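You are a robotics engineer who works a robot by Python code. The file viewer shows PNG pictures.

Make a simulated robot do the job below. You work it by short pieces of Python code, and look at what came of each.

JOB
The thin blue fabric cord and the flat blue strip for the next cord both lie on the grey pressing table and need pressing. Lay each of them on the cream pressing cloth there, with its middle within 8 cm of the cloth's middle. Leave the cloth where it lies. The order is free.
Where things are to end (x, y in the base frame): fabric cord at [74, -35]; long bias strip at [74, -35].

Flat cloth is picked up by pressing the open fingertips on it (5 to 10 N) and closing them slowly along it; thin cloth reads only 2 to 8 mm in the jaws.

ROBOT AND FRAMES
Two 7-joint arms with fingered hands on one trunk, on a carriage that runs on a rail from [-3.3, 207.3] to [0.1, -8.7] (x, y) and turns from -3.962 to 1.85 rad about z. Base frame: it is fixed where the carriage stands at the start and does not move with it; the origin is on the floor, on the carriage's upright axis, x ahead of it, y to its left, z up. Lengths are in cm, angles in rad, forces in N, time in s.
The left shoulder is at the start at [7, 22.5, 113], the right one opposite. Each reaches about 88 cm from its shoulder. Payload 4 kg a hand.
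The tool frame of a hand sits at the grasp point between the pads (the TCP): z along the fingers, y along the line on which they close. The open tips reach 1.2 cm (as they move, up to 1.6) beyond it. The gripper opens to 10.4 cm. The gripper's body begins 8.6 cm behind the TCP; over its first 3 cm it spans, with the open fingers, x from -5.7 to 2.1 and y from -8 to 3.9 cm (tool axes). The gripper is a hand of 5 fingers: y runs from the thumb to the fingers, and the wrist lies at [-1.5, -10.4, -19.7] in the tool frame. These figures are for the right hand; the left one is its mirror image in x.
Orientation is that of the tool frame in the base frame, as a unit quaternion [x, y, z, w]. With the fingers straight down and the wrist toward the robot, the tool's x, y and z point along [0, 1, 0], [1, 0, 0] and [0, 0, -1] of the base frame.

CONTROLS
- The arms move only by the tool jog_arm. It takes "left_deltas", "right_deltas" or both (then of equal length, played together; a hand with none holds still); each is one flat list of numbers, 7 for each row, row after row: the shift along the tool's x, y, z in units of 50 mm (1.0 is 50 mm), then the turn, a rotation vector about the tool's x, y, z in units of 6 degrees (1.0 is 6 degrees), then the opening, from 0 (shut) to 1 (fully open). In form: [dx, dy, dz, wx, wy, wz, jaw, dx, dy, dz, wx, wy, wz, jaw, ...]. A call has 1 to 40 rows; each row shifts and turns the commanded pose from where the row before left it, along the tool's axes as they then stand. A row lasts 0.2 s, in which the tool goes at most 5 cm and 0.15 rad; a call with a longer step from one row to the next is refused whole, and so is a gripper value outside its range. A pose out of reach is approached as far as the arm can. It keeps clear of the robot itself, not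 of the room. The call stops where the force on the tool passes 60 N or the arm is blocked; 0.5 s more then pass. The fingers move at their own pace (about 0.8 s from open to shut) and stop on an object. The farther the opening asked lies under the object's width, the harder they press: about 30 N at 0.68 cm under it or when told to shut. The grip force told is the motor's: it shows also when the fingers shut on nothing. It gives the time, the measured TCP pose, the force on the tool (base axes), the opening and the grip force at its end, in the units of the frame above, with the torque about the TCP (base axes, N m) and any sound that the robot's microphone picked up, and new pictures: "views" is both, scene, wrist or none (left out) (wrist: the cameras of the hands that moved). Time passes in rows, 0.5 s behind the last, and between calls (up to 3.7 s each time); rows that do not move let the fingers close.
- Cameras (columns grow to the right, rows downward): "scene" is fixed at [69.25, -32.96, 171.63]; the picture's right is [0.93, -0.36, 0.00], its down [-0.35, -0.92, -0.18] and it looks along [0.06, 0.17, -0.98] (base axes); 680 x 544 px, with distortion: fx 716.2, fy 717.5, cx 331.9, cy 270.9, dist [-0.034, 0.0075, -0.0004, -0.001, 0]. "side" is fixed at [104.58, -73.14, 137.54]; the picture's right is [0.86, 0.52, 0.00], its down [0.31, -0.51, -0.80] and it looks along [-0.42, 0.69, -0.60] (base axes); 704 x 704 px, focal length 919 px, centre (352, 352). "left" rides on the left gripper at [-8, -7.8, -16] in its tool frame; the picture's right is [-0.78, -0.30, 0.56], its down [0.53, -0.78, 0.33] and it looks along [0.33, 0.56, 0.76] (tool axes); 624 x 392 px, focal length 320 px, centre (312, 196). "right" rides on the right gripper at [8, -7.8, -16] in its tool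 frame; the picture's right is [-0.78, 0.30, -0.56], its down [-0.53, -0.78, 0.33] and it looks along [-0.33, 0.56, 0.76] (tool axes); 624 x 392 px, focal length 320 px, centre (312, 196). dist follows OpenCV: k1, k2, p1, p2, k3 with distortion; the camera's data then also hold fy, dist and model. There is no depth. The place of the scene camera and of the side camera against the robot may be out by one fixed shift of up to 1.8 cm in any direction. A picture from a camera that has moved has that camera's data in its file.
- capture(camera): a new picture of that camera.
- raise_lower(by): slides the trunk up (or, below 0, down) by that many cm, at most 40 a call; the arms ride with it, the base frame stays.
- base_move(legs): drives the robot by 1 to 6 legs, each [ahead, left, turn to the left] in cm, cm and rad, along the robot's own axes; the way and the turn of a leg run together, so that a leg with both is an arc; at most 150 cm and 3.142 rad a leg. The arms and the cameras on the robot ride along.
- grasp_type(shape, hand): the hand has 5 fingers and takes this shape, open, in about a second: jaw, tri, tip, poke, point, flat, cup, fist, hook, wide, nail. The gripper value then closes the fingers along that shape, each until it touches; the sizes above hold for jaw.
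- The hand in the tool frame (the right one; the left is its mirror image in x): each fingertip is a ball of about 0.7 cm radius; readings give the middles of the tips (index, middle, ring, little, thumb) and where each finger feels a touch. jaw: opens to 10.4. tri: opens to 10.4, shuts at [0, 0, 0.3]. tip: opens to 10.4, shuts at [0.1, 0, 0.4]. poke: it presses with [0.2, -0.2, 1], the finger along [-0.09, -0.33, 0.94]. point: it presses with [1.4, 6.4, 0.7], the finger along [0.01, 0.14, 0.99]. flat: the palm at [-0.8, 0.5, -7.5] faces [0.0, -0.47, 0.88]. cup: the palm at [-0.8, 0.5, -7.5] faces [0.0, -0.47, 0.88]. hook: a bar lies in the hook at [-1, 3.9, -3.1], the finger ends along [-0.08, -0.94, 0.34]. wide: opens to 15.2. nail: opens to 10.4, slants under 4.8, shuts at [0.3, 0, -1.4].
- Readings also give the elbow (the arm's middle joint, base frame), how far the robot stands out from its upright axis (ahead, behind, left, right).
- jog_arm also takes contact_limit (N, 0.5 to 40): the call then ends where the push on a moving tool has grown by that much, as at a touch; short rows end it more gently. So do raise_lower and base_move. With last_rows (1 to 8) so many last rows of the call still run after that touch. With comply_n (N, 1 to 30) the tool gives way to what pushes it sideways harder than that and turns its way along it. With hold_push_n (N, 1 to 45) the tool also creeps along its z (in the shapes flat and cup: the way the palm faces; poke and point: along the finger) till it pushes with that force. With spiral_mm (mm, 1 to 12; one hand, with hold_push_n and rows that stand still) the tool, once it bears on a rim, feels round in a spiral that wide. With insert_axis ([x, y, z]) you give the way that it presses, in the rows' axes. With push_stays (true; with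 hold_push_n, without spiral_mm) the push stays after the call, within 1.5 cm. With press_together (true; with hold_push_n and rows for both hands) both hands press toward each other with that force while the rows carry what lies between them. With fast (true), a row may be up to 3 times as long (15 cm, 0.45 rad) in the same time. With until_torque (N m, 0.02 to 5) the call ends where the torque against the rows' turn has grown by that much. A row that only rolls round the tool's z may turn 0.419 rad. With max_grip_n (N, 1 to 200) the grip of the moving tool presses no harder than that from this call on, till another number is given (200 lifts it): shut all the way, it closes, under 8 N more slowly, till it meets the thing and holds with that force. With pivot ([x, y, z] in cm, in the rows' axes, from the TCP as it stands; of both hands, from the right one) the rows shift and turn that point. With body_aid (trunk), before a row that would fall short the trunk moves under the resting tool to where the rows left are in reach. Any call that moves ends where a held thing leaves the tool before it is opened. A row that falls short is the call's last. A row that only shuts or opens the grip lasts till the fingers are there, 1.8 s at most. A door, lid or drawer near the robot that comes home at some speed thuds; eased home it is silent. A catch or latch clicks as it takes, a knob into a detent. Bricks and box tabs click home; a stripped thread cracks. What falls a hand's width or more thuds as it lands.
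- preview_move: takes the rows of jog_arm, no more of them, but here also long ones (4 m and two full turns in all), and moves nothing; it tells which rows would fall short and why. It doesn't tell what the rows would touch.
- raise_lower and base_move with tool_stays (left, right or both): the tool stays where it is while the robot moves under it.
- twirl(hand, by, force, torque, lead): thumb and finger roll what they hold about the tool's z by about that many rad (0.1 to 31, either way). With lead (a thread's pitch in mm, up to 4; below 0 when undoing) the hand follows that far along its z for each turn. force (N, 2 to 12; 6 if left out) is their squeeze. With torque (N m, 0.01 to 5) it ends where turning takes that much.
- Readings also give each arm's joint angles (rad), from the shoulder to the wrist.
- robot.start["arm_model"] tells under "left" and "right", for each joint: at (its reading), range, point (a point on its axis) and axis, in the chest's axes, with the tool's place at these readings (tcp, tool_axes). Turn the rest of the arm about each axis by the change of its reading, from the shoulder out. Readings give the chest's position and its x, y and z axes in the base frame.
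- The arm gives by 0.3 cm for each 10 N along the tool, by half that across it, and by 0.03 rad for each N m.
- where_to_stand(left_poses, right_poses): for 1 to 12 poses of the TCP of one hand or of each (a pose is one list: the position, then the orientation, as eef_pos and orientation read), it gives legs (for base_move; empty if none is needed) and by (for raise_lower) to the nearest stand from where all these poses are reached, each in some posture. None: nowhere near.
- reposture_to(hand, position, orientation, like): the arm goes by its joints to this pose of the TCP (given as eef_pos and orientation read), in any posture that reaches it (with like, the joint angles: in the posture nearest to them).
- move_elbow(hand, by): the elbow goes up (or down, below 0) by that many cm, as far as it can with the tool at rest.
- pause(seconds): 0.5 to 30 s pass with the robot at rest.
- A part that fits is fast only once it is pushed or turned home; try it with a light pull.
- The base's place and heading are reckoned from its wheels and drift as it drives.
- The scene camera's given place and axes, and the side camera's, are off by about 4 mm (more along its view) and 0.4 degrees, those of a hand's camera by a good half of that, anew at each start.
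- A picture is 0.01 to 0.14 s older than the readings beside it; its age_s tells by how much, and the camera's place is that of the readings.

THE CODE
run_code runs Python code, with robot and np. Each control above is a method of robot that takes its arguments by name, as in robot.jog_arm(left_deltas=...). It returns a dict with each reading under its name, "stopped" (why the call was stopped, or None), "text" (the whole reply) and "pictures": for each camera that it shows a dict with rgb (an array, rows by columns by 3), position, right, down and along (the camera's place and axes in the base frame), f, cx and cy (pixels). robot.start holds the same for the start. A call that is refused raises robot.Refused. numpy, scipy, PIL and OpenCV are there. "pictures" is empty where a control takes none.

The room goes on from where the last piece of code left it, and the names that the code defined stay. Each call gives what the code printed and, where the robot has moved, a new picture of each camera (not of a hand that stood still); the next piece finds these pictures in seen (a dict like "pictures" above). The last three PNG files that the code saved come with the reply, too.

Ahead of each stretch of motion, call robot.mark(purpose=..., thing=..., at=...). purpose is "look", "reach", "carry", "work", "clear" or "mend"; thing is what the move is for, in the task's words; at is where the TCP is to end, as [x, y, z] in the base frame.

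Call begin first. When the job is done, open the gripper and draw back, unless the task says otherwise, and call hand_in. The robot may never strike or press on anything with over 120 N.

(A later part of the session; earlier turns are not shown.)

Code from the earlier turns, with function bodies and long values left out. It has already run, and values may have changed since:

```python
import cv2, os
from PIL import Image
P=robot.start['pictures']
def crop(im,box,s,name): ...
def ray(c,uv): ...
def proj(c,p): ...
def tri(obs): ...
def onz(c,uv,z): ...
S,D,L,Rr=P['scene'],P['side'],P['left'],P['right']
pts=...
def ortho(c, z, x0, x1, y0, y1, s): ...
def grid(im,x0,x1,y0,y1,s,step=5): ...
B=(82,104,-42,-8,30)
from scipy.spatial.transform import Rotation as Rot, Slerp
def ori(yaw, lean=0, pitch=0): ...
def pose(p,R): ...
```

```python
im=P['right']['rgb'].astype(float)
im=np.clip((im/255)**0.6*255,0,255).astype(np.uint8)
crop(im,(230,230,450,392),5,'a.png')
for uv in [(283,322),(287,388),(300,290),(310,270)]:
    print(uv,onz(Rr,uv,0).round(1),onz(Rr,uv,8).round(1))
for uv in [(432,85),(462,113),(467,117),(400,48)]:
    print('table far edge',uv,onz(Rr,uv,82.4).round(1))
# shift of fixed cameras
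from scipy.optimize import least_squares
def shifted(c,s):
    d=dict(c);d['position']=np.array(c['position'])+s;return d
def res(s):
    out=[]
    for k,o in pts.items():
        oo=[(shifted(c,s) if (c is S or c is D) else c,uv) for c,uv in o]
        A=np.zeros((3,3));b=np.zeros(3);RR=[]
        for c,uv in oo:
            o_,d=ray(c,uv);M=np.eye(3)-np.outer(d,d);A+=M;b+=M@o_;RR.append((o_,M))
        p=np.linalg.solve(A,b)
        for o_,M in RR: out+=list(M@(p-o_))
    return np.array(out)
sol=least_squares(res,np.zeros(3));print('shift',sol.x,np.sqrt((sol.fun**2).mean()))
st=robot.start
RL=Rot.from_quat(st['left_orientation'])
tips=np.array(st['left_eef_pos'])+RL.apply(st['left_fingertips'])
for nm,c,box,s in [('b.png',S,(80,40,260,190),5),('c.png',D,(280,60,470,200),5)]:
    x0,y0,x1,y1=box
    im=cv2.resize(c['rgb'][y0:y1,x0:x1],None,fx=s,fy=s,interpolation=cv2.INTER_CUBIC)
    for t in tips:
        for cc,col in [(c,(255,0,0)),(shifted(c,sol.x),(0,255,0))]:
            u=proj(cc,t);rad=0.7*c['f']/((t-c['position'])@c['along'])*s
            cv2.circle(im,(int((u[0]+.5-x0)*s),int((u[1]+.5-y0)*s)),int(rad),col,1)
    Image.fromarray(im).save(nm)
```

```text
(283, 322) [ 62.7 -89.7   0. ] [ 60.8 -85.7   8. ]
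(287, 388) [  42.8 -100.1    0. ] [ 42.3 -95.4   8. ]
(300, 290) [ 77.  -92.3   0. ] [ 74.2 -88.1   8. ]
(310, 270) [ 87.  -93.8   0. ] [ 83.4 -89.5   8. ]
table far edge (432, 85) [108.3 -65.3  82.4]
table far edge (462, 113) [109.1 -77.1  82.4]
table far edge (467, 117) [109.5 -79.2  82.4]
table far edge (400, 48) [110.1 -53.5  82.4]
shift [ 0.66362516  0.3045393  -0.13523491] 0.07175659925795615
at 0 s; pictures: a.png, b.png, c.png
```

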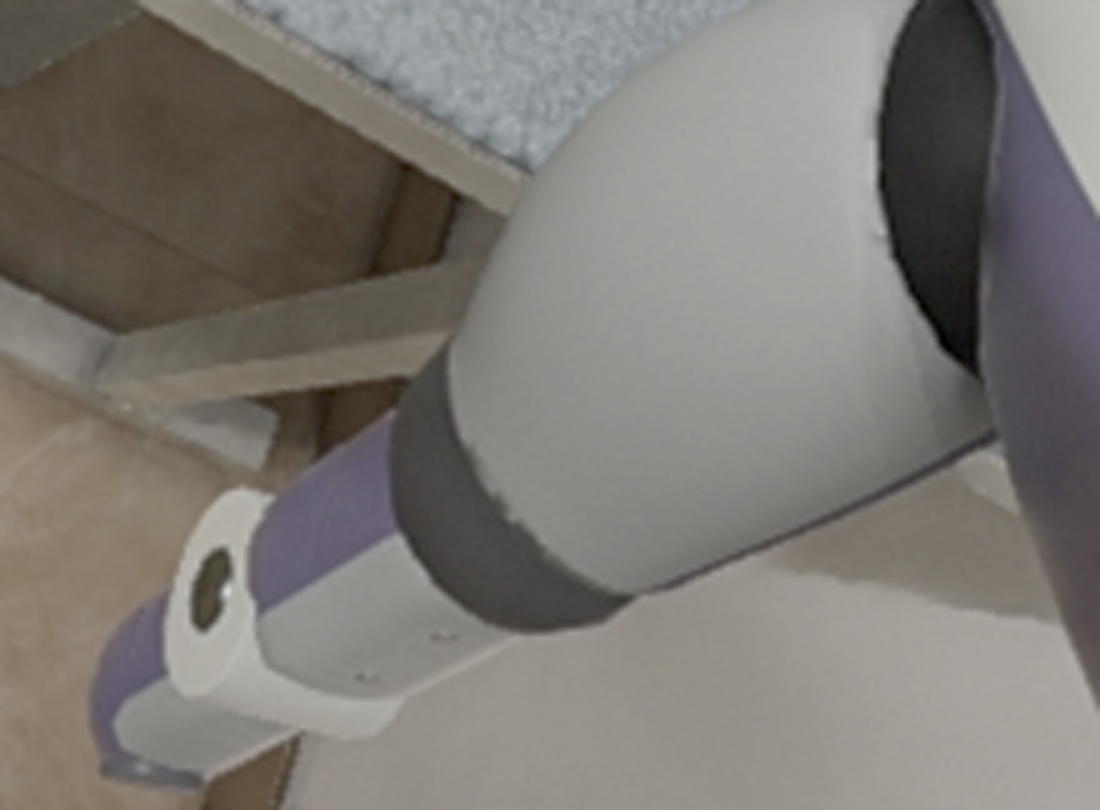

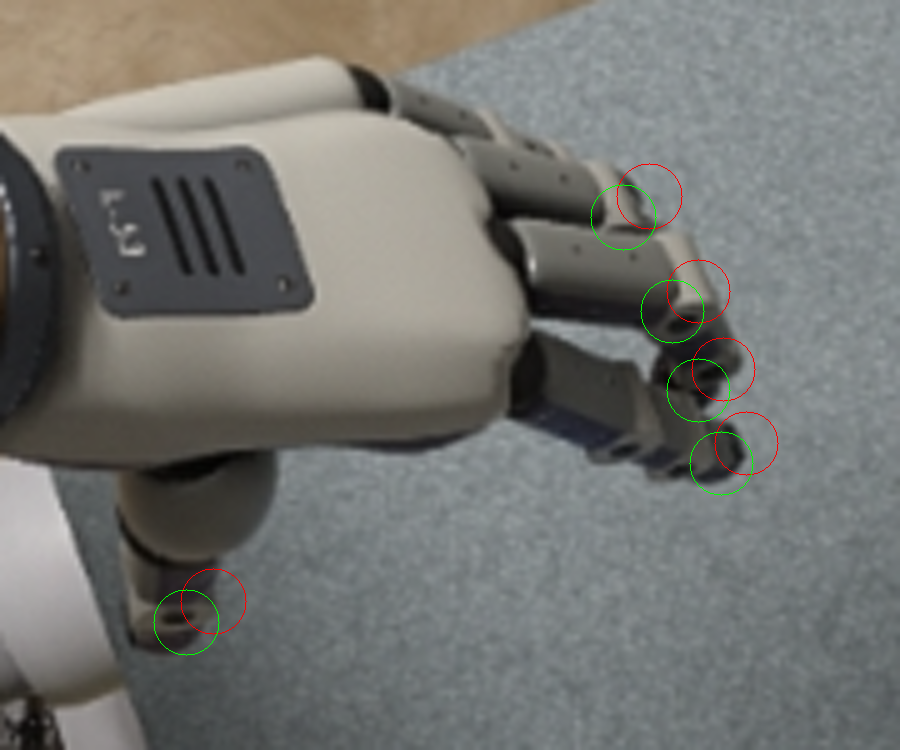

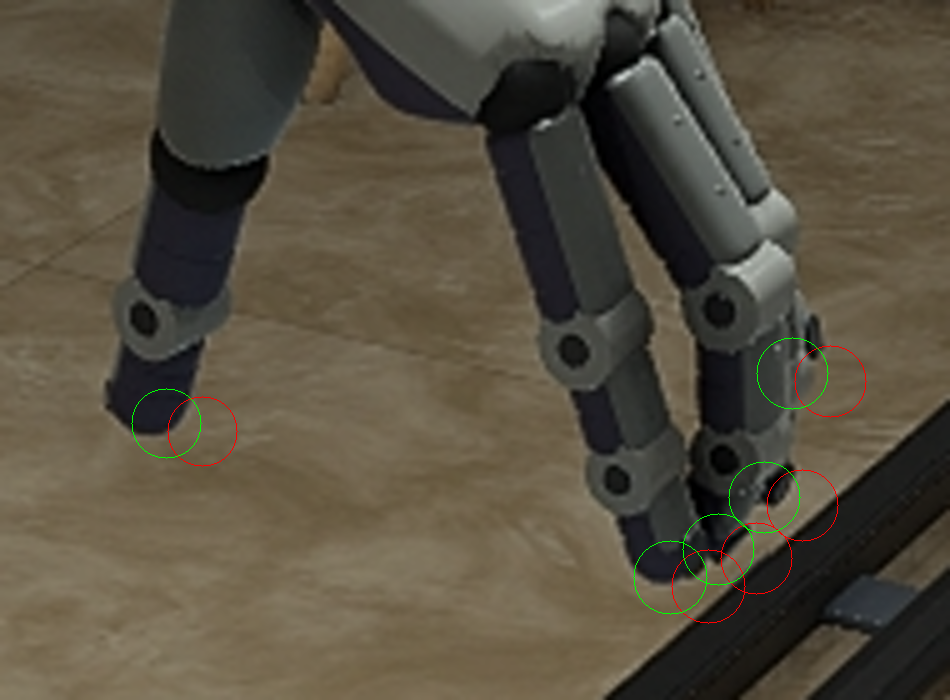

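```python
SH=sol.x.copy()
AM=robot.start['arm_model']['left']
q0=np.array(AM['at']);lo,hi=np.array(AM['range']).T
PT=np.array(AM['point']);AX=np.array(AM['axis']);AX/=np.linalg.norm(AX,axis=1)[:,None]
T0=np.array(AM['tcp']);R0=Rot.from_matrix(np.array(AM['tool_axes']).T)
def fk(q,full=False):
    R=Rot.identity();t=np.zeros(3);js=[]
    for i in range(7):
        js.append(R.apply(PT[i])+t)
        Ri=Rot.from_rotvec(AX[i]*(q[i]-q0[i]));ti=PT[i]-Ri.apply(PT[i])
        t=R.apply(ti)+t;R=R*Ri
    if full: return R.apply(T0)+t,R*R0,js
    return R.apply(T0)+t,R*R0
def ik(p,R,stand,qs,w=0.02):
    cp,th=stand;C=Rot.from_euler('z',th)
    pl=C.inv().apply(np.array(p)-cp);Rl=C.inv()*R
    def f(q):
        a,b=fk(q);return np.r_[a-pl,30*(Rl.inv()*b).as_rotvec(),w*(q-qs),0.02*((q-(lo+hi)/2)/((hi-lo)/2))**5]
    s=least_squares(f,np.clip(qs,lo+1e-3,hi-1e-3),bounds=(lo,hi))
    el=C.apply(fk(s.x,True)[2][3])+cp
    return s.x,np.linalg.norm(s.fun[:6]),el
for th in [-1.0,-1.2,-1.4]:
    print('theta',th)
    q=q0.copy()
    for f in np.linspace(0,1,6)[1:]:
        q,e,el=ik((63.45,-1.61,99.55),ori(0),(np.array([0,-8.5*f,113]),th*f),q)
    print(' stay',q.round(2),round(e,2),el.round(0))
    stand=(np.array([0.1,-8.5,113]),th)
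    for nm,p,R in [('strip',(68,-14.5,83.5),ori(-47)),('place',(69,-35,85),ori(-70)),('cordup',(92.5,-31,93),ori(-50,20)),('cord',(92.5,-31,83.5),ori(-50,20)),('cord15',(92.5,-31,83.5),ori(-45,12)),('lay',(78,-42,85),ori(-20,10))]:
        q,e,el=ik(p,R,stand,q)
        print(' ',nm,q.round(2),round(e,2),el.round(0),'margin',np.minimum(q-lo,hi-q).min().round(2))
```

```text
theta -1.0
 stay [ 1.7   2.13 -1.41  2.29 -2.03  1.54 -2.04] 0.0 [ 39.  28. 111.]
  strip [ 1.42  1.81 -1.76  1.94 -1.99  0.65 -2.62] 0.0 [ 48.  21. 114.] margin 0.39
  place [ 1.82  1.22 -2.15  1.56 -1.57  0.59 -3.  ] 0.36 [ 56.   4. 115.] margin 0.0
  cordup [ 1.89  0.94 -2.35  0.89 -1.57  0.64 -3.  ] 2.41 [ 56.  -5. 118.] margin 0.0
  cord [ 1.63  0.9  -2.24  0.77 -1.57  0.51 -3.  ] 1.91 [ 57.  -7. 113.] margin 0.0
  cord15 [ 1.55  0.94 -2.01  0.73 -1.57  0.59 -3.  ] 2.48 [ 57.  -6. 112.] margin 0.0
  lay [ 1.64  0.76 -2.01  1.04 -2.01  1.05 -2.03] 0.0 [ 55. -12. 114.] margin 0.56
theta -1.2
 stay [ 1.77  2.47 -1.38  2.29 -2.02  1.54 -2.2 ] 0.0 [ 36.  25. 108.]
  strip [ 1.56  2.15 -1.88  1.98 -1.92  0.66 -2.78] 0.0 [ 45.  20. 113.] margin 0.22
  place [-0.14  1.71 -0.24  1.68 -1.57  0.53 -3.  ] 0.52 [ 56.   3. 117.] margin 0.0
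  cordup [-0.88  1.93  0.4   1.02 -1.57  0.61 -3.  ] 1.87 [ 57.  -6. 120.] margin 0.0
  cord [-1.15  2.02  0.3   0.94 -1.34  0.35 -3.  ] 1.4 [ 57. -10. 118.] margin 0.0
  cord15 [-1.15  1.98  0.38  0.93 -1.26  0.4  -3.  ] 2.26 [ 57.  -8. 117.] margin 0.0
  lay [-1.04  2.31  0.24  1.25 -1.68  0.72 -1.81] 0.0 [ 54. -18. 123.] margin 0.11
theta -1.4
 stay [ 2.34  2.57 -1.26  2.2  -2.29  2.01 -2.66] 1.32 [40. 12. 94.]
  strip [ 1.6   2.47 -1.88  1.96 -1.79  0.67 -3.  ] 0.0 [ 41.  17. 112.] margin 0.0
  place [ 0.94  1.91 -1.41  1.77 -1.57  0.45 -3.  ] 1.39 [ 54.   1. 119.] margin 0.0
  cordup [ 0.07  1.83 -0.61  1.11 -1.57  0.56 -3.  ] 2.17 [ 56.  -7. 121.] margin 0.0
  cord [-0.41  1.71 -0.27  1.   -1.57  0.42 -3.  ] 1.31 [ 57.  -9. 116.] margin 0.0
  cord15 [-0.08  1.63 -0.43  0.97 -1.57  0.53 -3.  ] 2.08 [ 57.  -8. 114.] margin 0.0
  lay [ 0.39  1.4  -0.44  1.39 -2.36  1.27 -2.13] 0.0 [ 57. -10. 107.] margin 0.5
at 0 s; pictures: none, as the robot has not moved
```

```python
AM=robot.start['arm_model']['right']
q0=np.array(AM['at']);lo,hi=np.array(AM['range']).T
PT=np.array(AM['point']);AX=np.array(AM['axis']);AX/=np.linalg.norm(AX,axis=1)[:,None]
T0=np.array(AM['tcp']);R0=Rot.from_matrix(np.array(AM['tool_axes']).T)
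for th,mode in [(0.8,'stay'),(0.8,'ride'),(1.0,'stay'),(1.0,'ride')]:
    print('theta',th,mode)
    q=q0.copy()
    if mode=='stay':
      for f in np.linspace(0,1,6)[1:]:
        q,e,el=ik((43.08,-38.94,100.72),ori(0),(np.array([0,-8.5*f,113]),th*f),q)
      print(' stay',q.round(2),round(e,2),el.round(0))
    stand=(np.array([0.1,-8.5,113]),th)
    for nm,p,R in [('mid',(60,-15,95),ori(-10)),('strip',(68,-14.5,83.5),ori(-47)),('place',(69,-35,85),ori(-60)),('cordup',(92.8,-31,93),ori(-45,0)),('cord',(92.8,-31,83.5),ori(-45,0)),('cord10',(92.8,-31,83.5),ori(-48,10)),('cordp',(92.8,-31,83.5),ori(-48,5,5)),('lay',(78,-42,85),ori(-20,0))]:
        q,e,el=ik(p,R,stand,q)
        print(' ',nm,q.round(2),round(e,2),el.round(0),'margin',np.minimum(q-lo,hi-q).min().round(2))
for uv in [(160,89),(218,122),(126,130),(175,150)]:
    print(uv,onz(L,uv,76).round(1),onz(L,uv,82.4).round(1))
```

```text
theta 0.8 stay
 stay [ 2.27  2.57 -1.13  2.44 -1.73  2.01 -2.76] 3.15 [ 20. -49.  96.]
  mid [ 1.8   1.76 -1.71  2.37 -2.19  1.65 -1.62] 0.0 [ 42. -46. 112.] margin 0.15
  strip [ 1.54  1.41 -1.84  1.91 -2.21  1.66 -0.95] 0.0 [ 50. -37. 112.] margin 0.35
  place [ 1.46  1.85 -1.74  1.85 -2.24  1.52 -1.18] 0.0 [ 40. -48. 113.] margin 0.49
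  cordup [ 1.61  1.22 -1.66  0.69 -2.11  1.25 -1.99] 0.0 [ 53. -31. 113.] margin 0.65
  cord [ 1.37  1.16 -1.67  0.6  -2.01  1.06 -1.9 ] 0.0 [ 53. -30. 110.] margin 0.57
  cord10 [ 1.35  1.29 -1.65  0.8  -2.04  0.97 -1.68] 0.0 [ 52. -34. 110.] margin 0.76
  cordp [ 1.37  1.24 -1.69  0.79 -2.15  1.04 -1.63] 0.0 [ 52. -32. 110.] margin 0.72
  lay [ 1.3   1.9  -1.67  1.47 -2.02  0.79 -2.13] 0.0 [ 39. -48. 115.] margin 0.67
theta 0.8 ride
  mid [ 0.6   1.9  -0.69  2.37 -2.09  1.38 -1.44] 0.0 [ 42. -45. 122.] margin 0.15
  strip [ 0.7   1.38 -0.9   1.91 -2.33  1.78 -1.05] 0.0 [ 49. -38. 108.] margin 0.23
  place [ 0.7   1.87 -1.19  1.85 -2.1   1.33 -1.05] 0.0 [ 41. -46. 120.] margin 0.66
  cordup [ 1.4   1.21 -1.25  0.69 -2.3   1.31 -2.03] 0.0 [ 53. -31. 111.] margin 0.56
  cord [ 1.22  1.16 -1.32  0.6  -2.2   1.12 -1.94] 0.0 [ 53. -30. 108.] margin 0.57
  cord10 [ 1.16  1.28 -1.33  0.8  -2.15  1.02 -1.71] 0.0 [ 52. -34. 109.] margin 0.71
  cordp [ 1.21  1.24 -1.42  0.79 -2.25  1.08 -1.67] 0.0 [ 52. -32. 109.] margin 0.61
  lay [ 1.15  1.89 -1.58  1.47 -1.99  0.75 -2.09] 0.0 [ 39. -48. 117.] margin 0.67
theta 1.0 stay
 stay [ 2.12  2.57 -1.    2.23 -1.78  2.01 -2.81] 10.56 [ 26. -46. 100.]
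  mid [ 1.86  2.14 -1.67  2.43 -2.21  1.68 -1.77] 0.0 [ 39. -44. 108.] margin 0.08
  strip [ 1.59  1.75 -1.9   2.01 -2.26  1.64 -0.99] 0.0 [ 49. -37. 112.] margin 0.37
  place [ 1.44  2.16 -1.77  1.88 -2.24  1.43 -1.23] 0.0 [ 38. -45. 115.] margin 0.41
  cordup [ 1.59  1.55 -1.61  0.8  -2.14  1.25 -2.  ] 0.0 [ 53. -31. 113.] margin 0.72
  cord [ 1.32  1.49 -1.72  0.73 -1.92  1.   -1.88] 0.0 [ 54. -29. 111.] margin 0.69
  cord10 [ 1.28  1.59 -1.71  0.88 -1.93  0.88 -1.67] 0.0 [ 52. -32. 112.] margin 0.85
  cordp [ 1.27  1.55 -1.69  0.89 -2.07  0.97 -1.61] 0.0 [ 53. -31. 112.] margin 0.79
  lay [ 1.21  2.15 -1.77  1.45 -1.88  0.62 -2.18] 0.0 [ 39. -44. 119.] margin 0.42
theta 1.0 ride
  mid [ 0.9   2.25 -1.13  2.43 -2.08  1.18 -1.46] 0.0 [ 38. -42. 126.] margin 0.08
  strip [ 0.76  1.76 -1.18  2.01 -2.17  1.51 -0.89] 0.0 [ 50. -35. 117.] margin 0.49
  place [ 0.8   2.13 -1.51  1.88 -2.05  1.12 -1.02] 0.0 [ 42. -41. 125.] margin 0.43
  cordup [ 1.19  1.55 -1.18  0.8  -2.16  1.26 -2.01] 0.0 [ 53. -31. 113.] margin 0.7
  cord [ 0.98  1.48 -1.31  0.73 -1.99  1.03 -1.89] 0.0 [ 54. -29. 111.] margin 0.69
  cord10 [ 0.92  1.59 -1.37  0.88 -1.92  0.88 -1.67] 0.0 [ 52. -32. 113.] margin 0.85
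  cordp [ 0.94  1.55 -1.35  0.89 -2.08  0.98 -1.61] 0.0 [ 53. -31. 112.] margin 0.78
  lay [ 1.    2.13 -1.73  1.45 -1.8   0.5  -2.12] 0.0 [ 41. -43. 122.] margin 0.44
(160, 89) [153.4  44.3  76. ] [137.5  35.5  82.4]
(218, 122) [117.9  23.8  76. ] [107.8  18.3  82.4]
(126, 130) [150.5  62.8  76. ] [135.1  51.   82.4]
(175, 150) [121.5  39.5  76. ] [110.8  31.5  82.4]
at 0 s; pictures: none, as the robot has not moved
```

```python
robot.mark(purpose="reach",thing="long bias strip",at=[57.5,1.0,100.7])
r=robot.base_move(legs=[[0.14,-8.6,0.0],[0,0,0.9]])
print(r['text'])
```

```text
time: 3.5
left_eef_pos: [40.55, 40.45, 99.57]
left_orientation: [0.327, 0.945, 0.0, 0.0]
left_wrist_force: [0.3, -0.7, 0.4]
left_ft_torque: [-0.01, -0.02, -0.02]
left_width: 10.37
left_grip_force: 0.1
left_shape: jaw
left_fingertips: [[-0.65, 5.8, 0.31], [1.15, 5.89, 0.45], [2.86, 5.97, 0.04], [4.3, 5.71, -1.9], [0.04, -5.92, 0.18]]
left_joint angles: [1.625, 0.251, -1.459, 1.47, -2.136, 1.47, -1.929]
left_elbow: [2.31, 41.26, 115.16]
right_eef_pos: [57.29, 1.43, 100.65]
right_orientation: [0.326, 0.945, 0.0, 0.001]
right_wrist_force: [0.9, 0.2, -0.8]
right_ft_torque: [-0.02, -0.02, 0.0]
right_width: 10.35
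right_grip_force: 0.1
right_shape: jaw
right_fingertips: [[0.66, 5.84, 0.29], [-1.08, 5.9, 0.4], [-2.82, 5.87, -0.05], [-4.23, 5.68, -1.92], [0.05, -5.86, 0.21]]
right_joint angles: [0.658, 1.777, -0.49, 2.248, -1.712, 1.072, -2.48]
right_elbow: [47.15, -39.27, 118.66]
trunk travel left (down, up): [-62.5, 31.5]
robot x, y, heading: [0.11, -8.88, 0.904]
stands out: [192.7, 25.2, 159.5, 63.4]
chest position: [0.18, -8.56, 113.03]
chest axes: [[0.617, 0.787, 0.0002], [-0.787, 0.617, 0.0004], [0.0002, -0.0004, 1.0]]
at 4 s; pictures: scene, right, left, side
```

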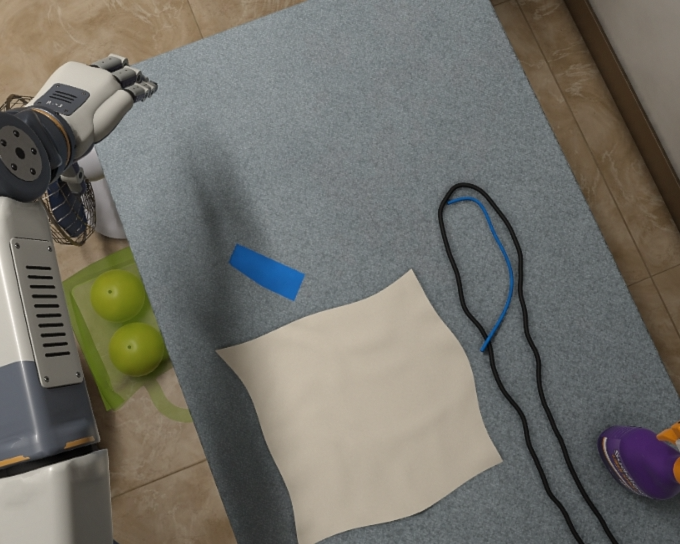

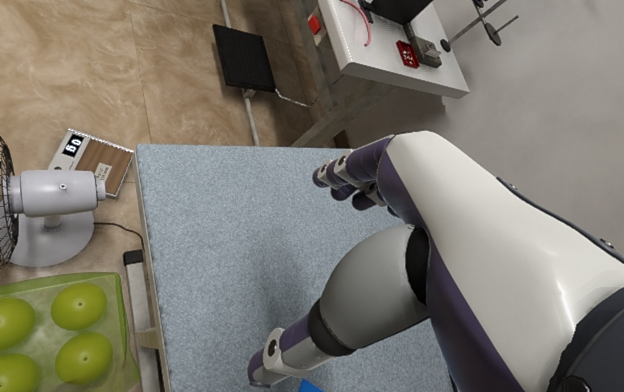

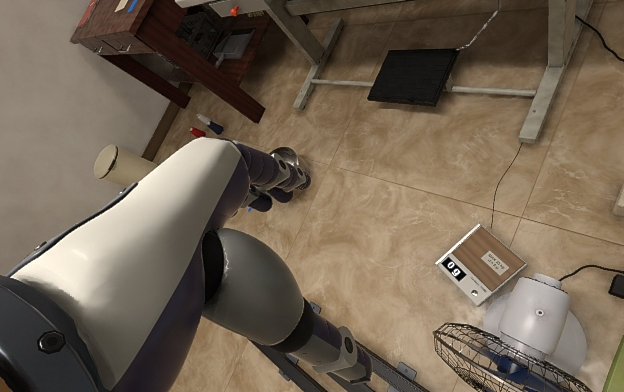

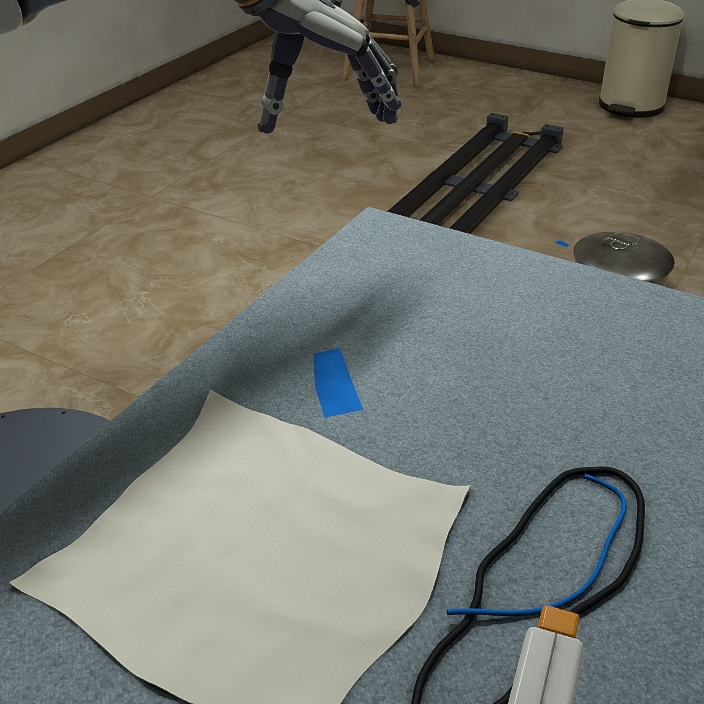

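```python
last=r
def cur(r=None):
    r=r or last
    return np.array(r['right_eef_pos'],float),Rot.from_quat(r['right_orientation'])
def rows_from(p,R,seq):
    out=[]
    for p2,R2,g in seq:
        d=R.inv().apply(np.array(p2)-p)/5.0
        w=np.degrees((R.inv()*R2).as_rotvec())/6.0
        out+=[*map(float,d),*map(float,w),float(np.clip(g,0,1))]
        p,R=np.array(p2,float),R2
    return out
from scipy.interpolate import CubicSpline, PchipInterpolator
def path(p,R,g,wps,v=3.5,wv=0.13,n=None,ease=True):
    # wps: list of (p,R,g); smooth path, eased at both ends
    Ps=np.array([p]+[w[0] for w in wps],float);Rs=Rot.from_quat([R.as_quat()]+[w[1].as_quat() for w in wps]);G=np.array([g]+[w[2] for w in wps])
    c=[max(np.linalg.norm(Ps[i+1]-Ps[i])/v,(Rs[i].inv()*Rs[i+1]).magnitude()/wv,1e-3) for i in range(len(wps))]
    T=np.r_[0,np.cumsum(c)]
    fp=PchipInterpolator(T,Ps) if len(wps)>1 else (lambda t:Ps[0]+(Ps[1]-Ps[0])*t/T[-1])
    sl=Slerp(T,Rs)
    n=n or int(np.ceil(T[-1]))+(2 if ease else 0)
    sp=np.ones(n)
    if ease and n>=5: sp[[0,-1]]=0.35;sp[[1,-2]]=0.75
    ts=np.minimum(np.cumsum(sp)/sp.sum()*T[-1],T[-1])
    return [(fp(t),sl(t),np.interp(t,T,G)) for t in ts]
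def show(r):
    for k in ['stopped','time','right_eef_pos','right_orientation','right_wrist_force','right_ft_torque','right_width','right_grip_force','right_fingertips','right_joint angles','chest position']:
        print(k,r.get(k))
    for l in r['text'].split('\n'):
        if not l.startswith(('left_','right_eef','right_orient','right_wrist_force','right_ft','right_width','right_grip_f','right_fingertips','right_joint','chest','time','stands','robot x','trunk','right_shape')): print('  >',l)
def jog(seq,start=None,**kw):
    global last
    p,R=start or cur()
    last=robot.jog_arm(right_deltas=rows_from(p,R,seq),**kw);show(last);return last
def prev(seq,start=None):
    p,R=start or cur()
    print(robot.preview_move(right_deltas=rows_from(p,R,seq))['text'])
p,R=cur()
Rs_=ori(-48)
seq=path(p,R,1.0,[((68.05,-14.4,88.0),Rs_,0.45)])
print(len(seq));prev(seq)
```

```text
16
every row is in reach
right fingertips at the last pose, as now bent (base frame): [[72.4, -18.3, 87.7], [71.2, -19.5, 87.6], [69.9, -20.6, 88.0], [68.7, -21.5, 89.9], [64.1, -10.0, 87.8]]
at 4 s; pictures: scene, side
```

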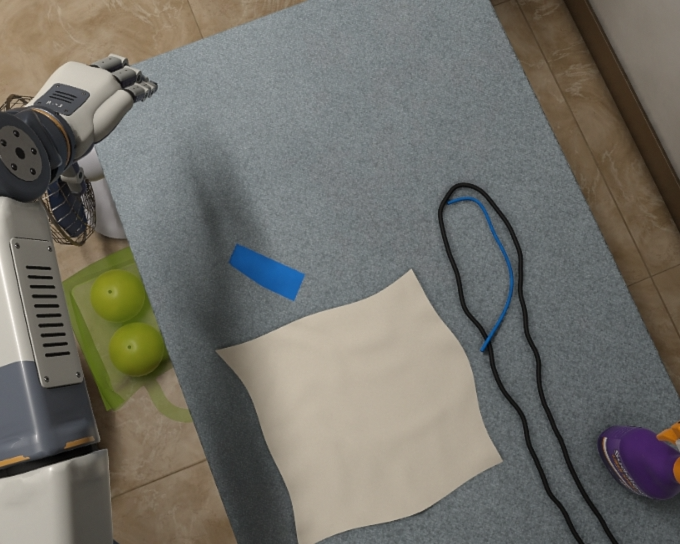

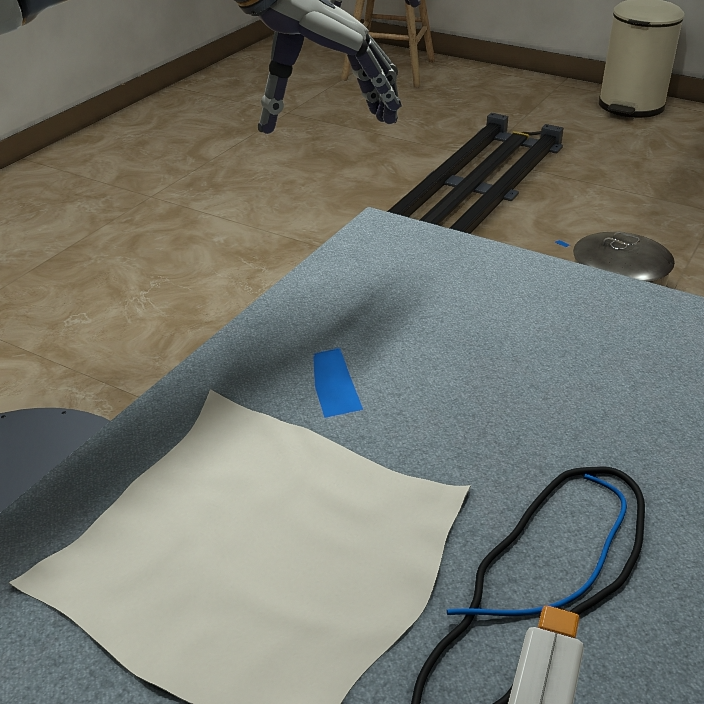

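```python
robot.mark(purpose="reach",thing="long bias strip",at=[68.05,-14.4,83.5])
seq=path(p,R,1.0,[((68.05,-14.4,87.0),Rs_,0.45)])
r=jog(seq,views="both")
```

```text
stopped None
time 7.1
right_eef_pos [68.14, -14.37, 86.69]
right_orientation [0.934, 0.358, -0.003, -0.002]
right_wrist_force [-0.6, -0.7, 0.1]
right_ft_torque [0.01, -0.01, -0.01]
right_width 4.77
right_grip_force 0.0
right_fingertips [[0.6, 2.95, 0.42], [-1.09, 3.07, 0.44], [-2.7, 3.09, 0.03], [-4.25, 3.31, -1.13], [-0.03, -3.12, 0.37]]
right_joint angles [0.454, 1.625, -0.688, 1.981, -2.154, 1.696, -0.983]
chest position [0.18, -8.52, 113.03]
  > right_elbow: [49.57, -36.59, 114.07]
  > right joints allow a turn about the tool's z of: [0.524, -3.665]
at 7 s; pictures: scene, right, side
```

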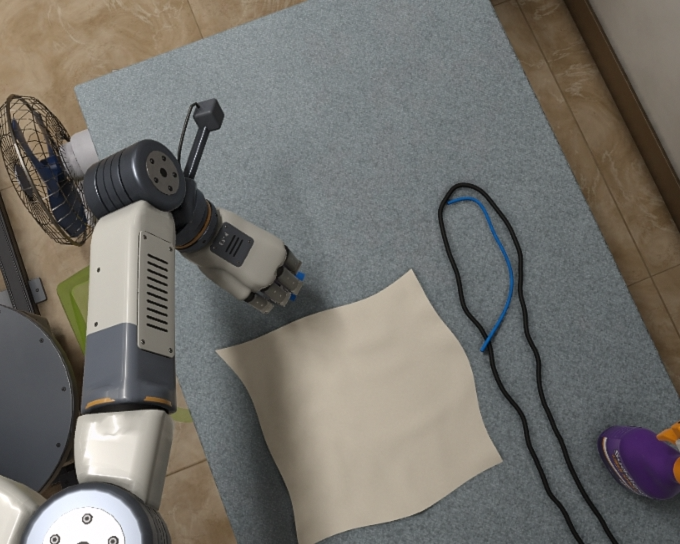

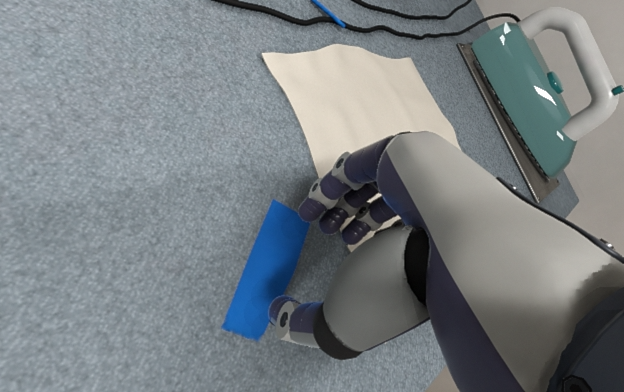

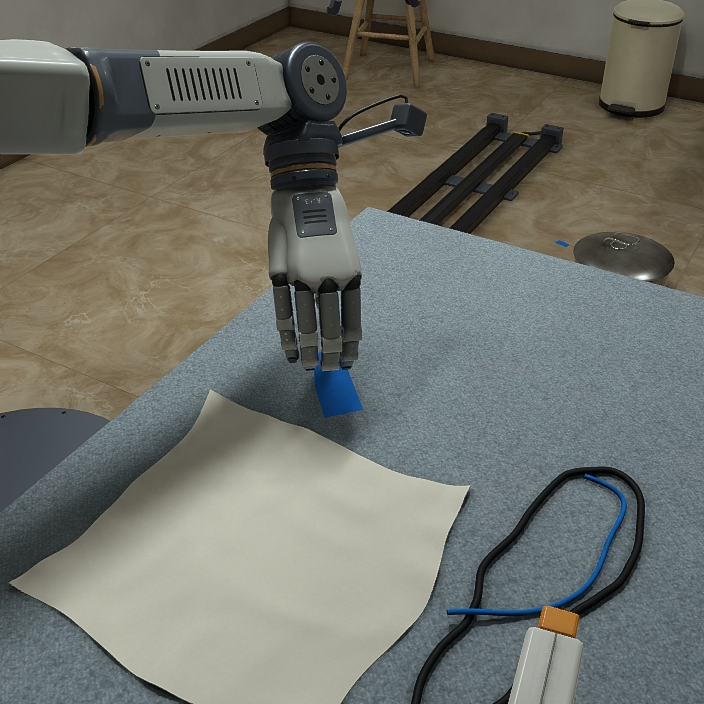

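```python
W=seen['right'];W1=W
print({a:b for a,b in W.items() if a!='rgb'})
S2,D2=shifted(S,SH),shifted(D,SH)
for nm,uv,k in [('far_away',(273.5,198.5),'strip_far_away'),('near_away',(222,327.5),'strip_near_away'),('near_cloth',(259,341),'strip_near_cloth'),('c1',(261,53),'cloth_c1'),('c4',(411,57.5),'cloth_c4'),('cordend',(344,26),'cord_end')]:
    o=pts[k]
    print(nm,onz(W,uv,82.4).round(2),onz(S2,o[0][1],82.4).round(2),tri([(W,uv),(S2,o[0][1])]))
p,R=cur()
tips=p+R.apply(last['right_fingertips'])
x0,y0,x1,y1=180,160,420,380;s=4
im=cv2.resize(W['rgb'][y0:y1,x0:x1],None,fx=s,fy=s,interpolation=cv2.INTER_CUBIC)
for t in tips:
    for tt,col in [(t,(255,0,0)),(np.r_[t[:2],82.4],(0,255,0))]:
        u=proj(W,tt);rad=0.7*W['f']/((tt-W['position'])@W['along'])*s
        cv2.circle(im,(int((u[0]+.5-x0)*s),int((u[1]+.5-y0)*s)),int(rad),col,1)
Image.fromarray(im).save('a.png')
```

```text
{'position': array([ 69.1 ,  -3.11, 102.86]), 'right': array([-0.3746, -0.7394,  0.5593]), 'down': array([-0.9196,  0.2193, -0.3261]), 'along': array([ 0.1185, -0.6365, -0.762 ]), 'f': 320.0, 'cx': 312.0, 'cy': 196.0, 'age_s': 0.027}
far_away [ 72.95 -16.54  82.4 ] [ 72.35 -16.63  82.4 ] (array([ 72.65, -16.57,  82.42]), [0.3, 0.3])
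near_away [66.11 -9.68 82.4 ] [65.67 -9.98 82.4 ] (array([65.83, -9.86, 81.77]), [0.19, 0.19])
near_cloth [ 64.28 -11.57  82.4 ] [ 63.88 -11.79  82.4 ] (array([ 64.01, -11.73,  81.94]), [0.17, 0.17])
c1 [ 86.19 -21.    82.4 ] [ 85.22 -20.88  82.4 ] (array([ 85.46, -20.73,  82.85]), [0.36, 0.36])
c4 [ 87.4  -46.98  82.4 ] [ 86.66 -46.74  82.4 ] (array([ 86.92, -46.61,  82.58]), [0.31, 0.31])
cordend [ 90.97 -34.86  82.4 ] [ 89.46 -33.58  82.4 ] (array([ 89.56, -33.41,  83.38]), [0.35, 0.35])
at 7 s; pictures: a.png
```

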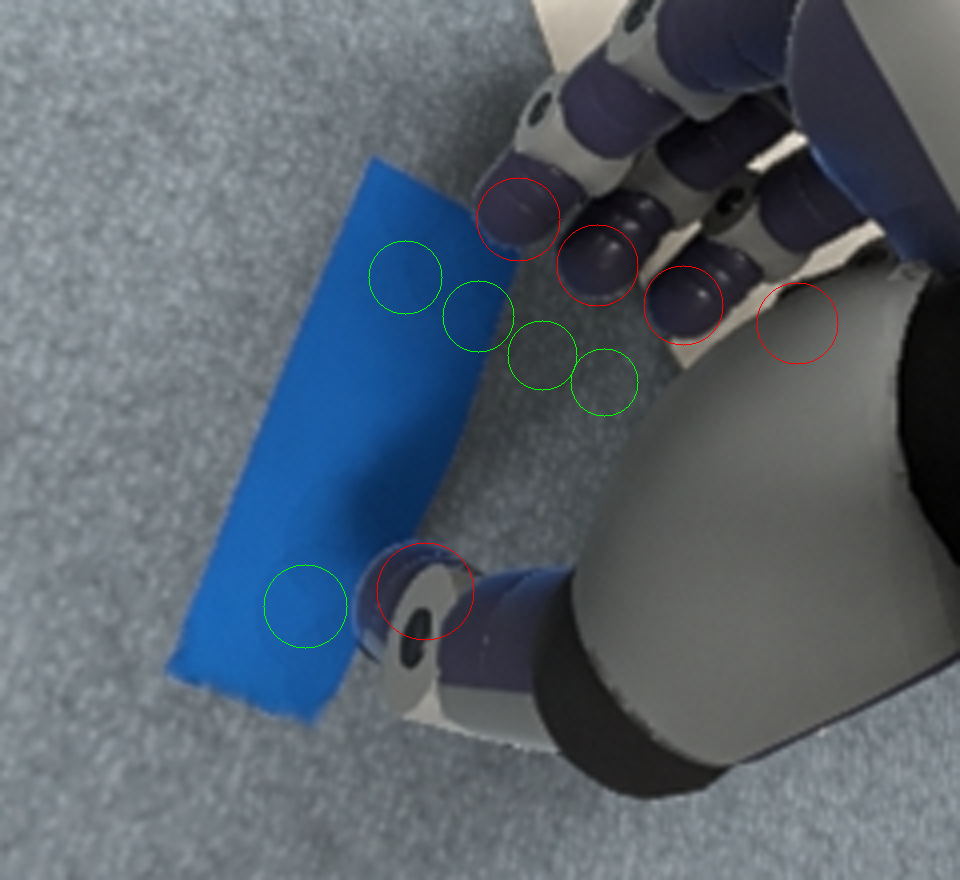

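```python
p,R=cur()
seq=[((68.4,-14.25,85.4),Rs_,0.45),((68.5,-14.2,84.5),Rs_,0.45)]+[((68.5,-14.2,z),Rs_,0.45) for z in np.arange(84.15,82.5,-0.3)]
r=jog(seq,contact_limit=4,views="both")
```

```text
stopped stopped in row 8 (right hand): the force on the tool changed by as much as was asked; the commanded pose now lies on the row's line, as far along as the tool got
time 10.1
right_eef_pos [68.55, -14.15, 83.23]
right_orientation [0.934, 0.358, 0.002, 0.002]
right_wrist_force [1.0, -0.5, 2.2]
right_ft_torque [0.06, 0.01, 0.01]
right_width 4.8
right_grip_force 0.1
right_fingertips [[0.6, 2.95, 0.42], [-1.09, 3.07, 0.44], [-2.7, 3.09, 0.03], [-4.25, 3.31, -1.13], [0.01, -3.24, 0.35]]
right_joint angles [0.41, 1.567, -0.723, 1.939, -2.231, 1.651, -0.951]
chest position [0.13, -8.52, 113.03]
  > right_elbow: [49.89, -36.47, 112.57]
  > right joints allow a turn about the tool's z of: [4.363, -3.665]
  > stopped in row 8 (right hand): the force on the tool changed by as much as was asked; the commanded pose now lies on the row's line, as far along as the tool got
at 10 s; pictures: scene, right, side
```

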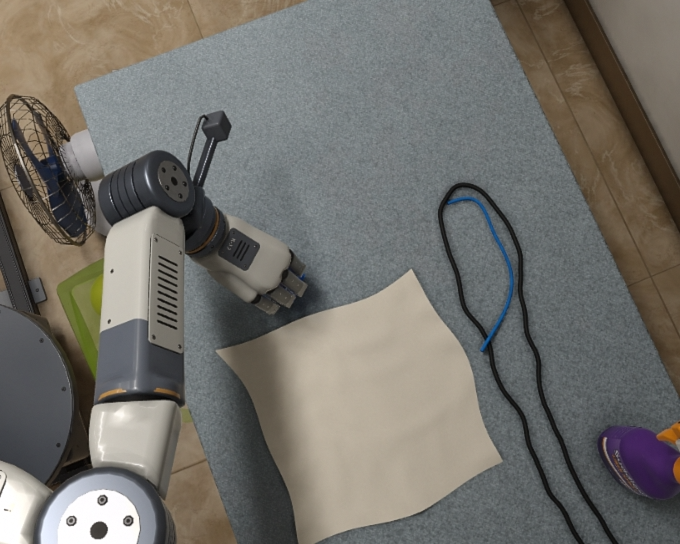

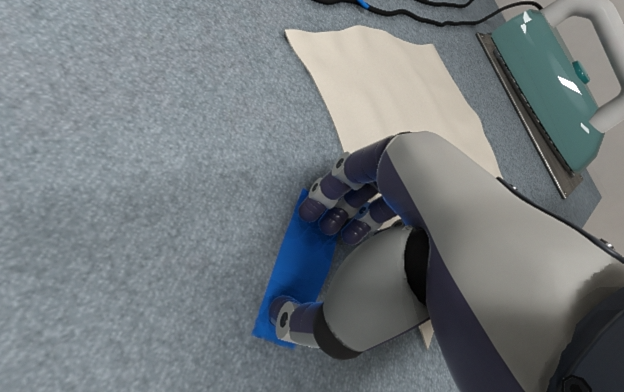

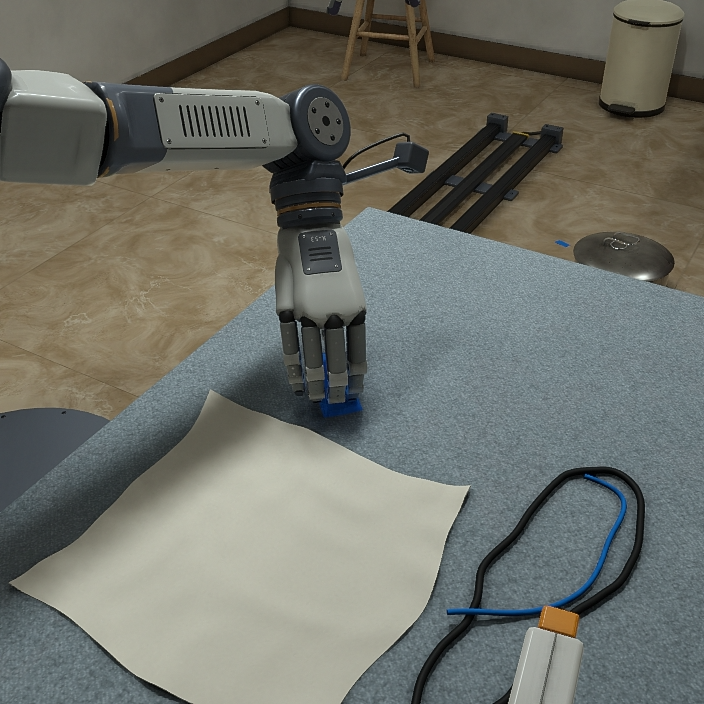

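```python
robot.mark(purpose="reach",thing="long bias strip",at=[68.5,-14.2,83.1])
gs=[0.45]*4+list(np.linspace(0.45,0,10)[1:])+[0,0]
last=robot.jog_arm(right_deltas=sum([[0,0,0,0,0,0,float(g)] for g in gs],[]),hold_push_n=7,views="both");show(last)
crop(last['pictures']['right']['rgb'],(200,150,420,370),4,'a.png')
```

```text
stopped None
time 15.5
right_eef_pos [68.54, -14.23, 82.98]
right_orientation [0.933, 0.359, 0.004, 0.002]
right_wrist_force [0.5, 1.2, 6.9]
right_ft_torque [-0.04, -0.1, 0.03]
right_width 0.82
right_grip_force 30.1
right_fingertips [[0.17, 1.04, 0.25], [-1.03, 0.91, 0.22], [-2.7, 0.74, 0.14], [-4.23, 1.09, -1.25], [-0.09, -0.01, -0.11]]
right_joint angles [0.407, 1.564, -0.724, 1.937, -2.239, 1.648, -0.946]
chest position [0.12, -8.46, 113.08]
  > right_mean force: [0.46, -0.21, 6.36]
  > right_touch: [[0.61, 1.21, 1.09], -, -, -, -]
  > right_elbow: [50.12, -36.22, 112.05]
  > right joints allow a turn about the tool's z of: [4.538, -3.665]
at 16 s; pictures: scene, right, side, a.png
```

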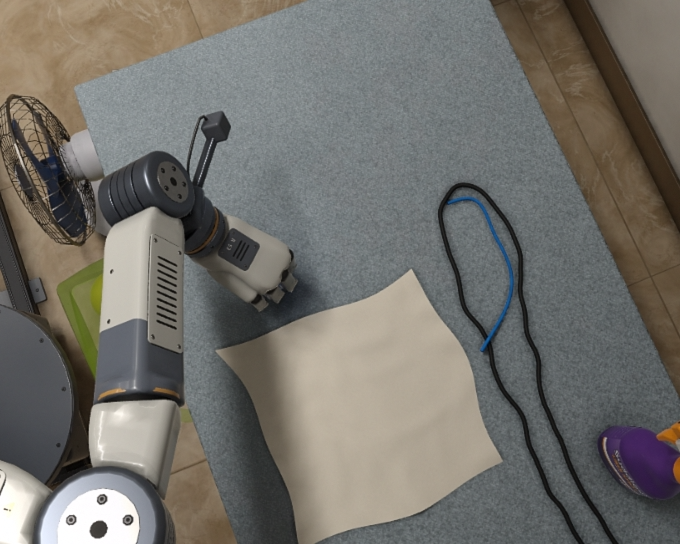

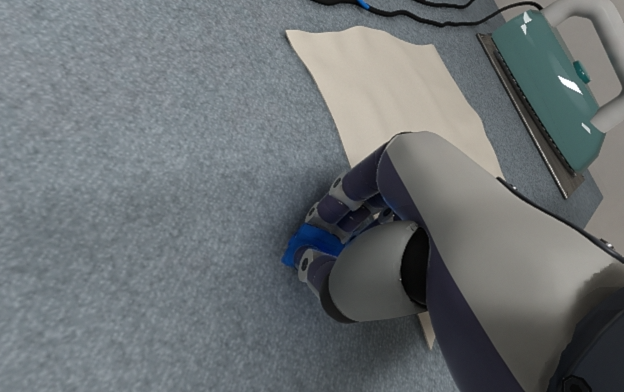

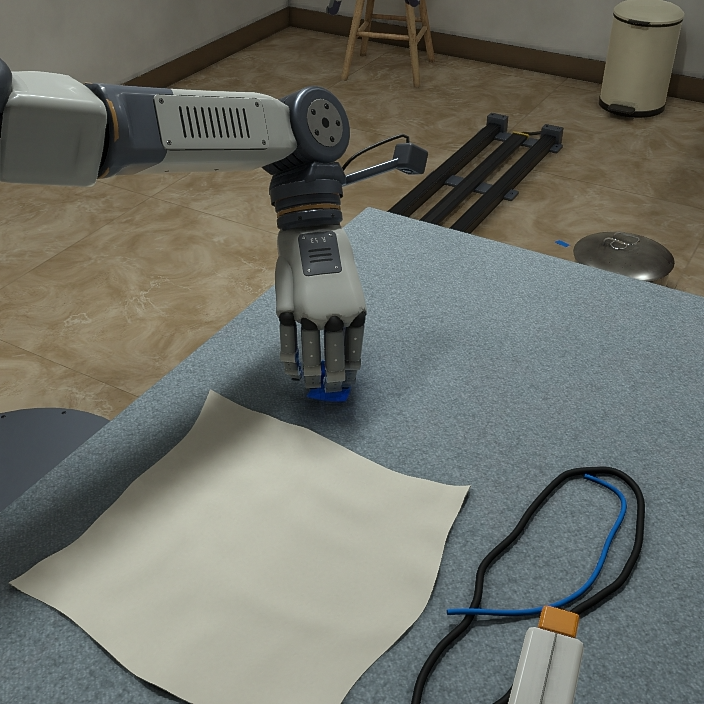

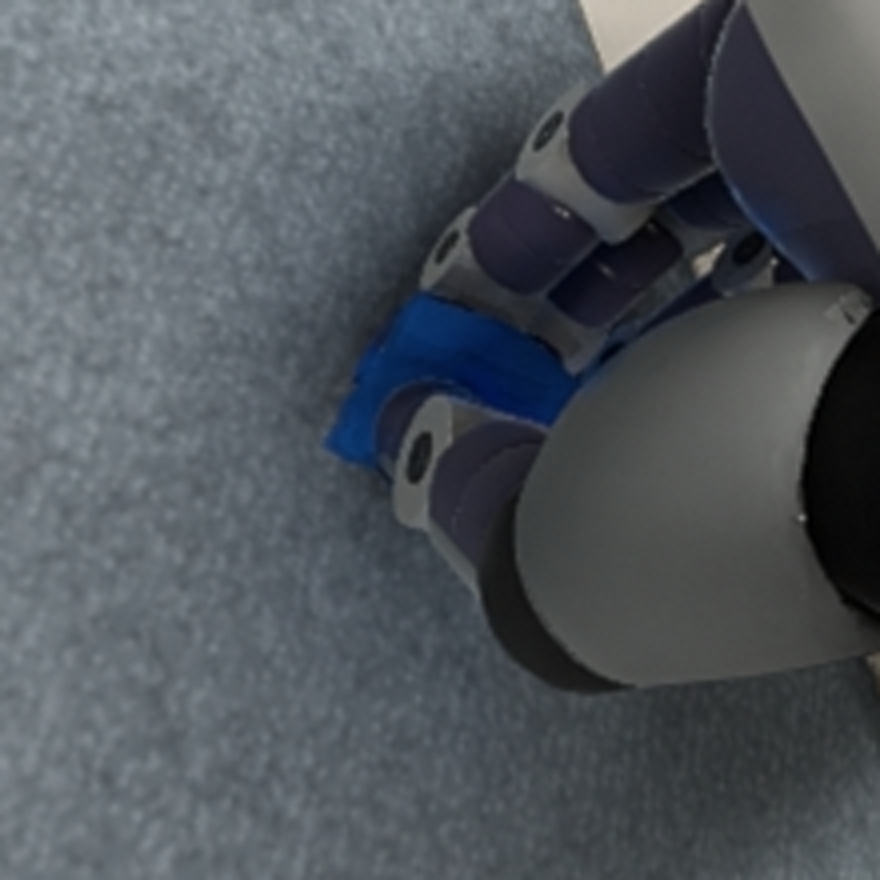

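```python
robot.mark(purpose="carry",thing="long bias strip",at=[70.2,-35,84.2])
p,R=cur()
Rp=ori(-60)
seq=[(p+[0,0,0.6],R,0),(p+[0,0,1.6],R,0)]
seq+=path(p+[0,0,1.6],R,0,[(p+[0.1,-1.5,5.5],ori(-49),0),((69.6,-27,89.5),ori(-56),0),((70.2,-35,86.8),Rp,0)],v=2.6)
r=jog(seq,views="both")
crop(last['pictures']['right']['rgb'],(200,150,420,370),4,'a.png')
```

```text
stopped None
time 19.1
right_eef_pos [70.04, -35.08, 86.6]
right_orientation [0.966, 0.259, -0.002, 0.0]
right_wrist_force [-0.2, 0.4, -0.8]
right_ft_torque [-0.03, 0.0, 0.07]
right_width 0.39
right_grip_force 29.4
right_fingertips [[0.95, 0.58, 0.17], [-1.2, 1.09, 0.27], [-2.65, 0.48, 0.04], [-4.18, 0.76, -1.1], [0.04, 1.31, -0.62]]
right_joint angles [0.473, 2.068, -1.18, 1.843, -1.953, 1.101, -1.021]
chest position [0.08, -8.46, 112.89]
  > right_elbow: [42.76, -40.53, 126.27]
  > right joints allow a turn about the tool's z of: [6.283, -3.491]
at 19 s; pictures: scene, right, side, a.png
```

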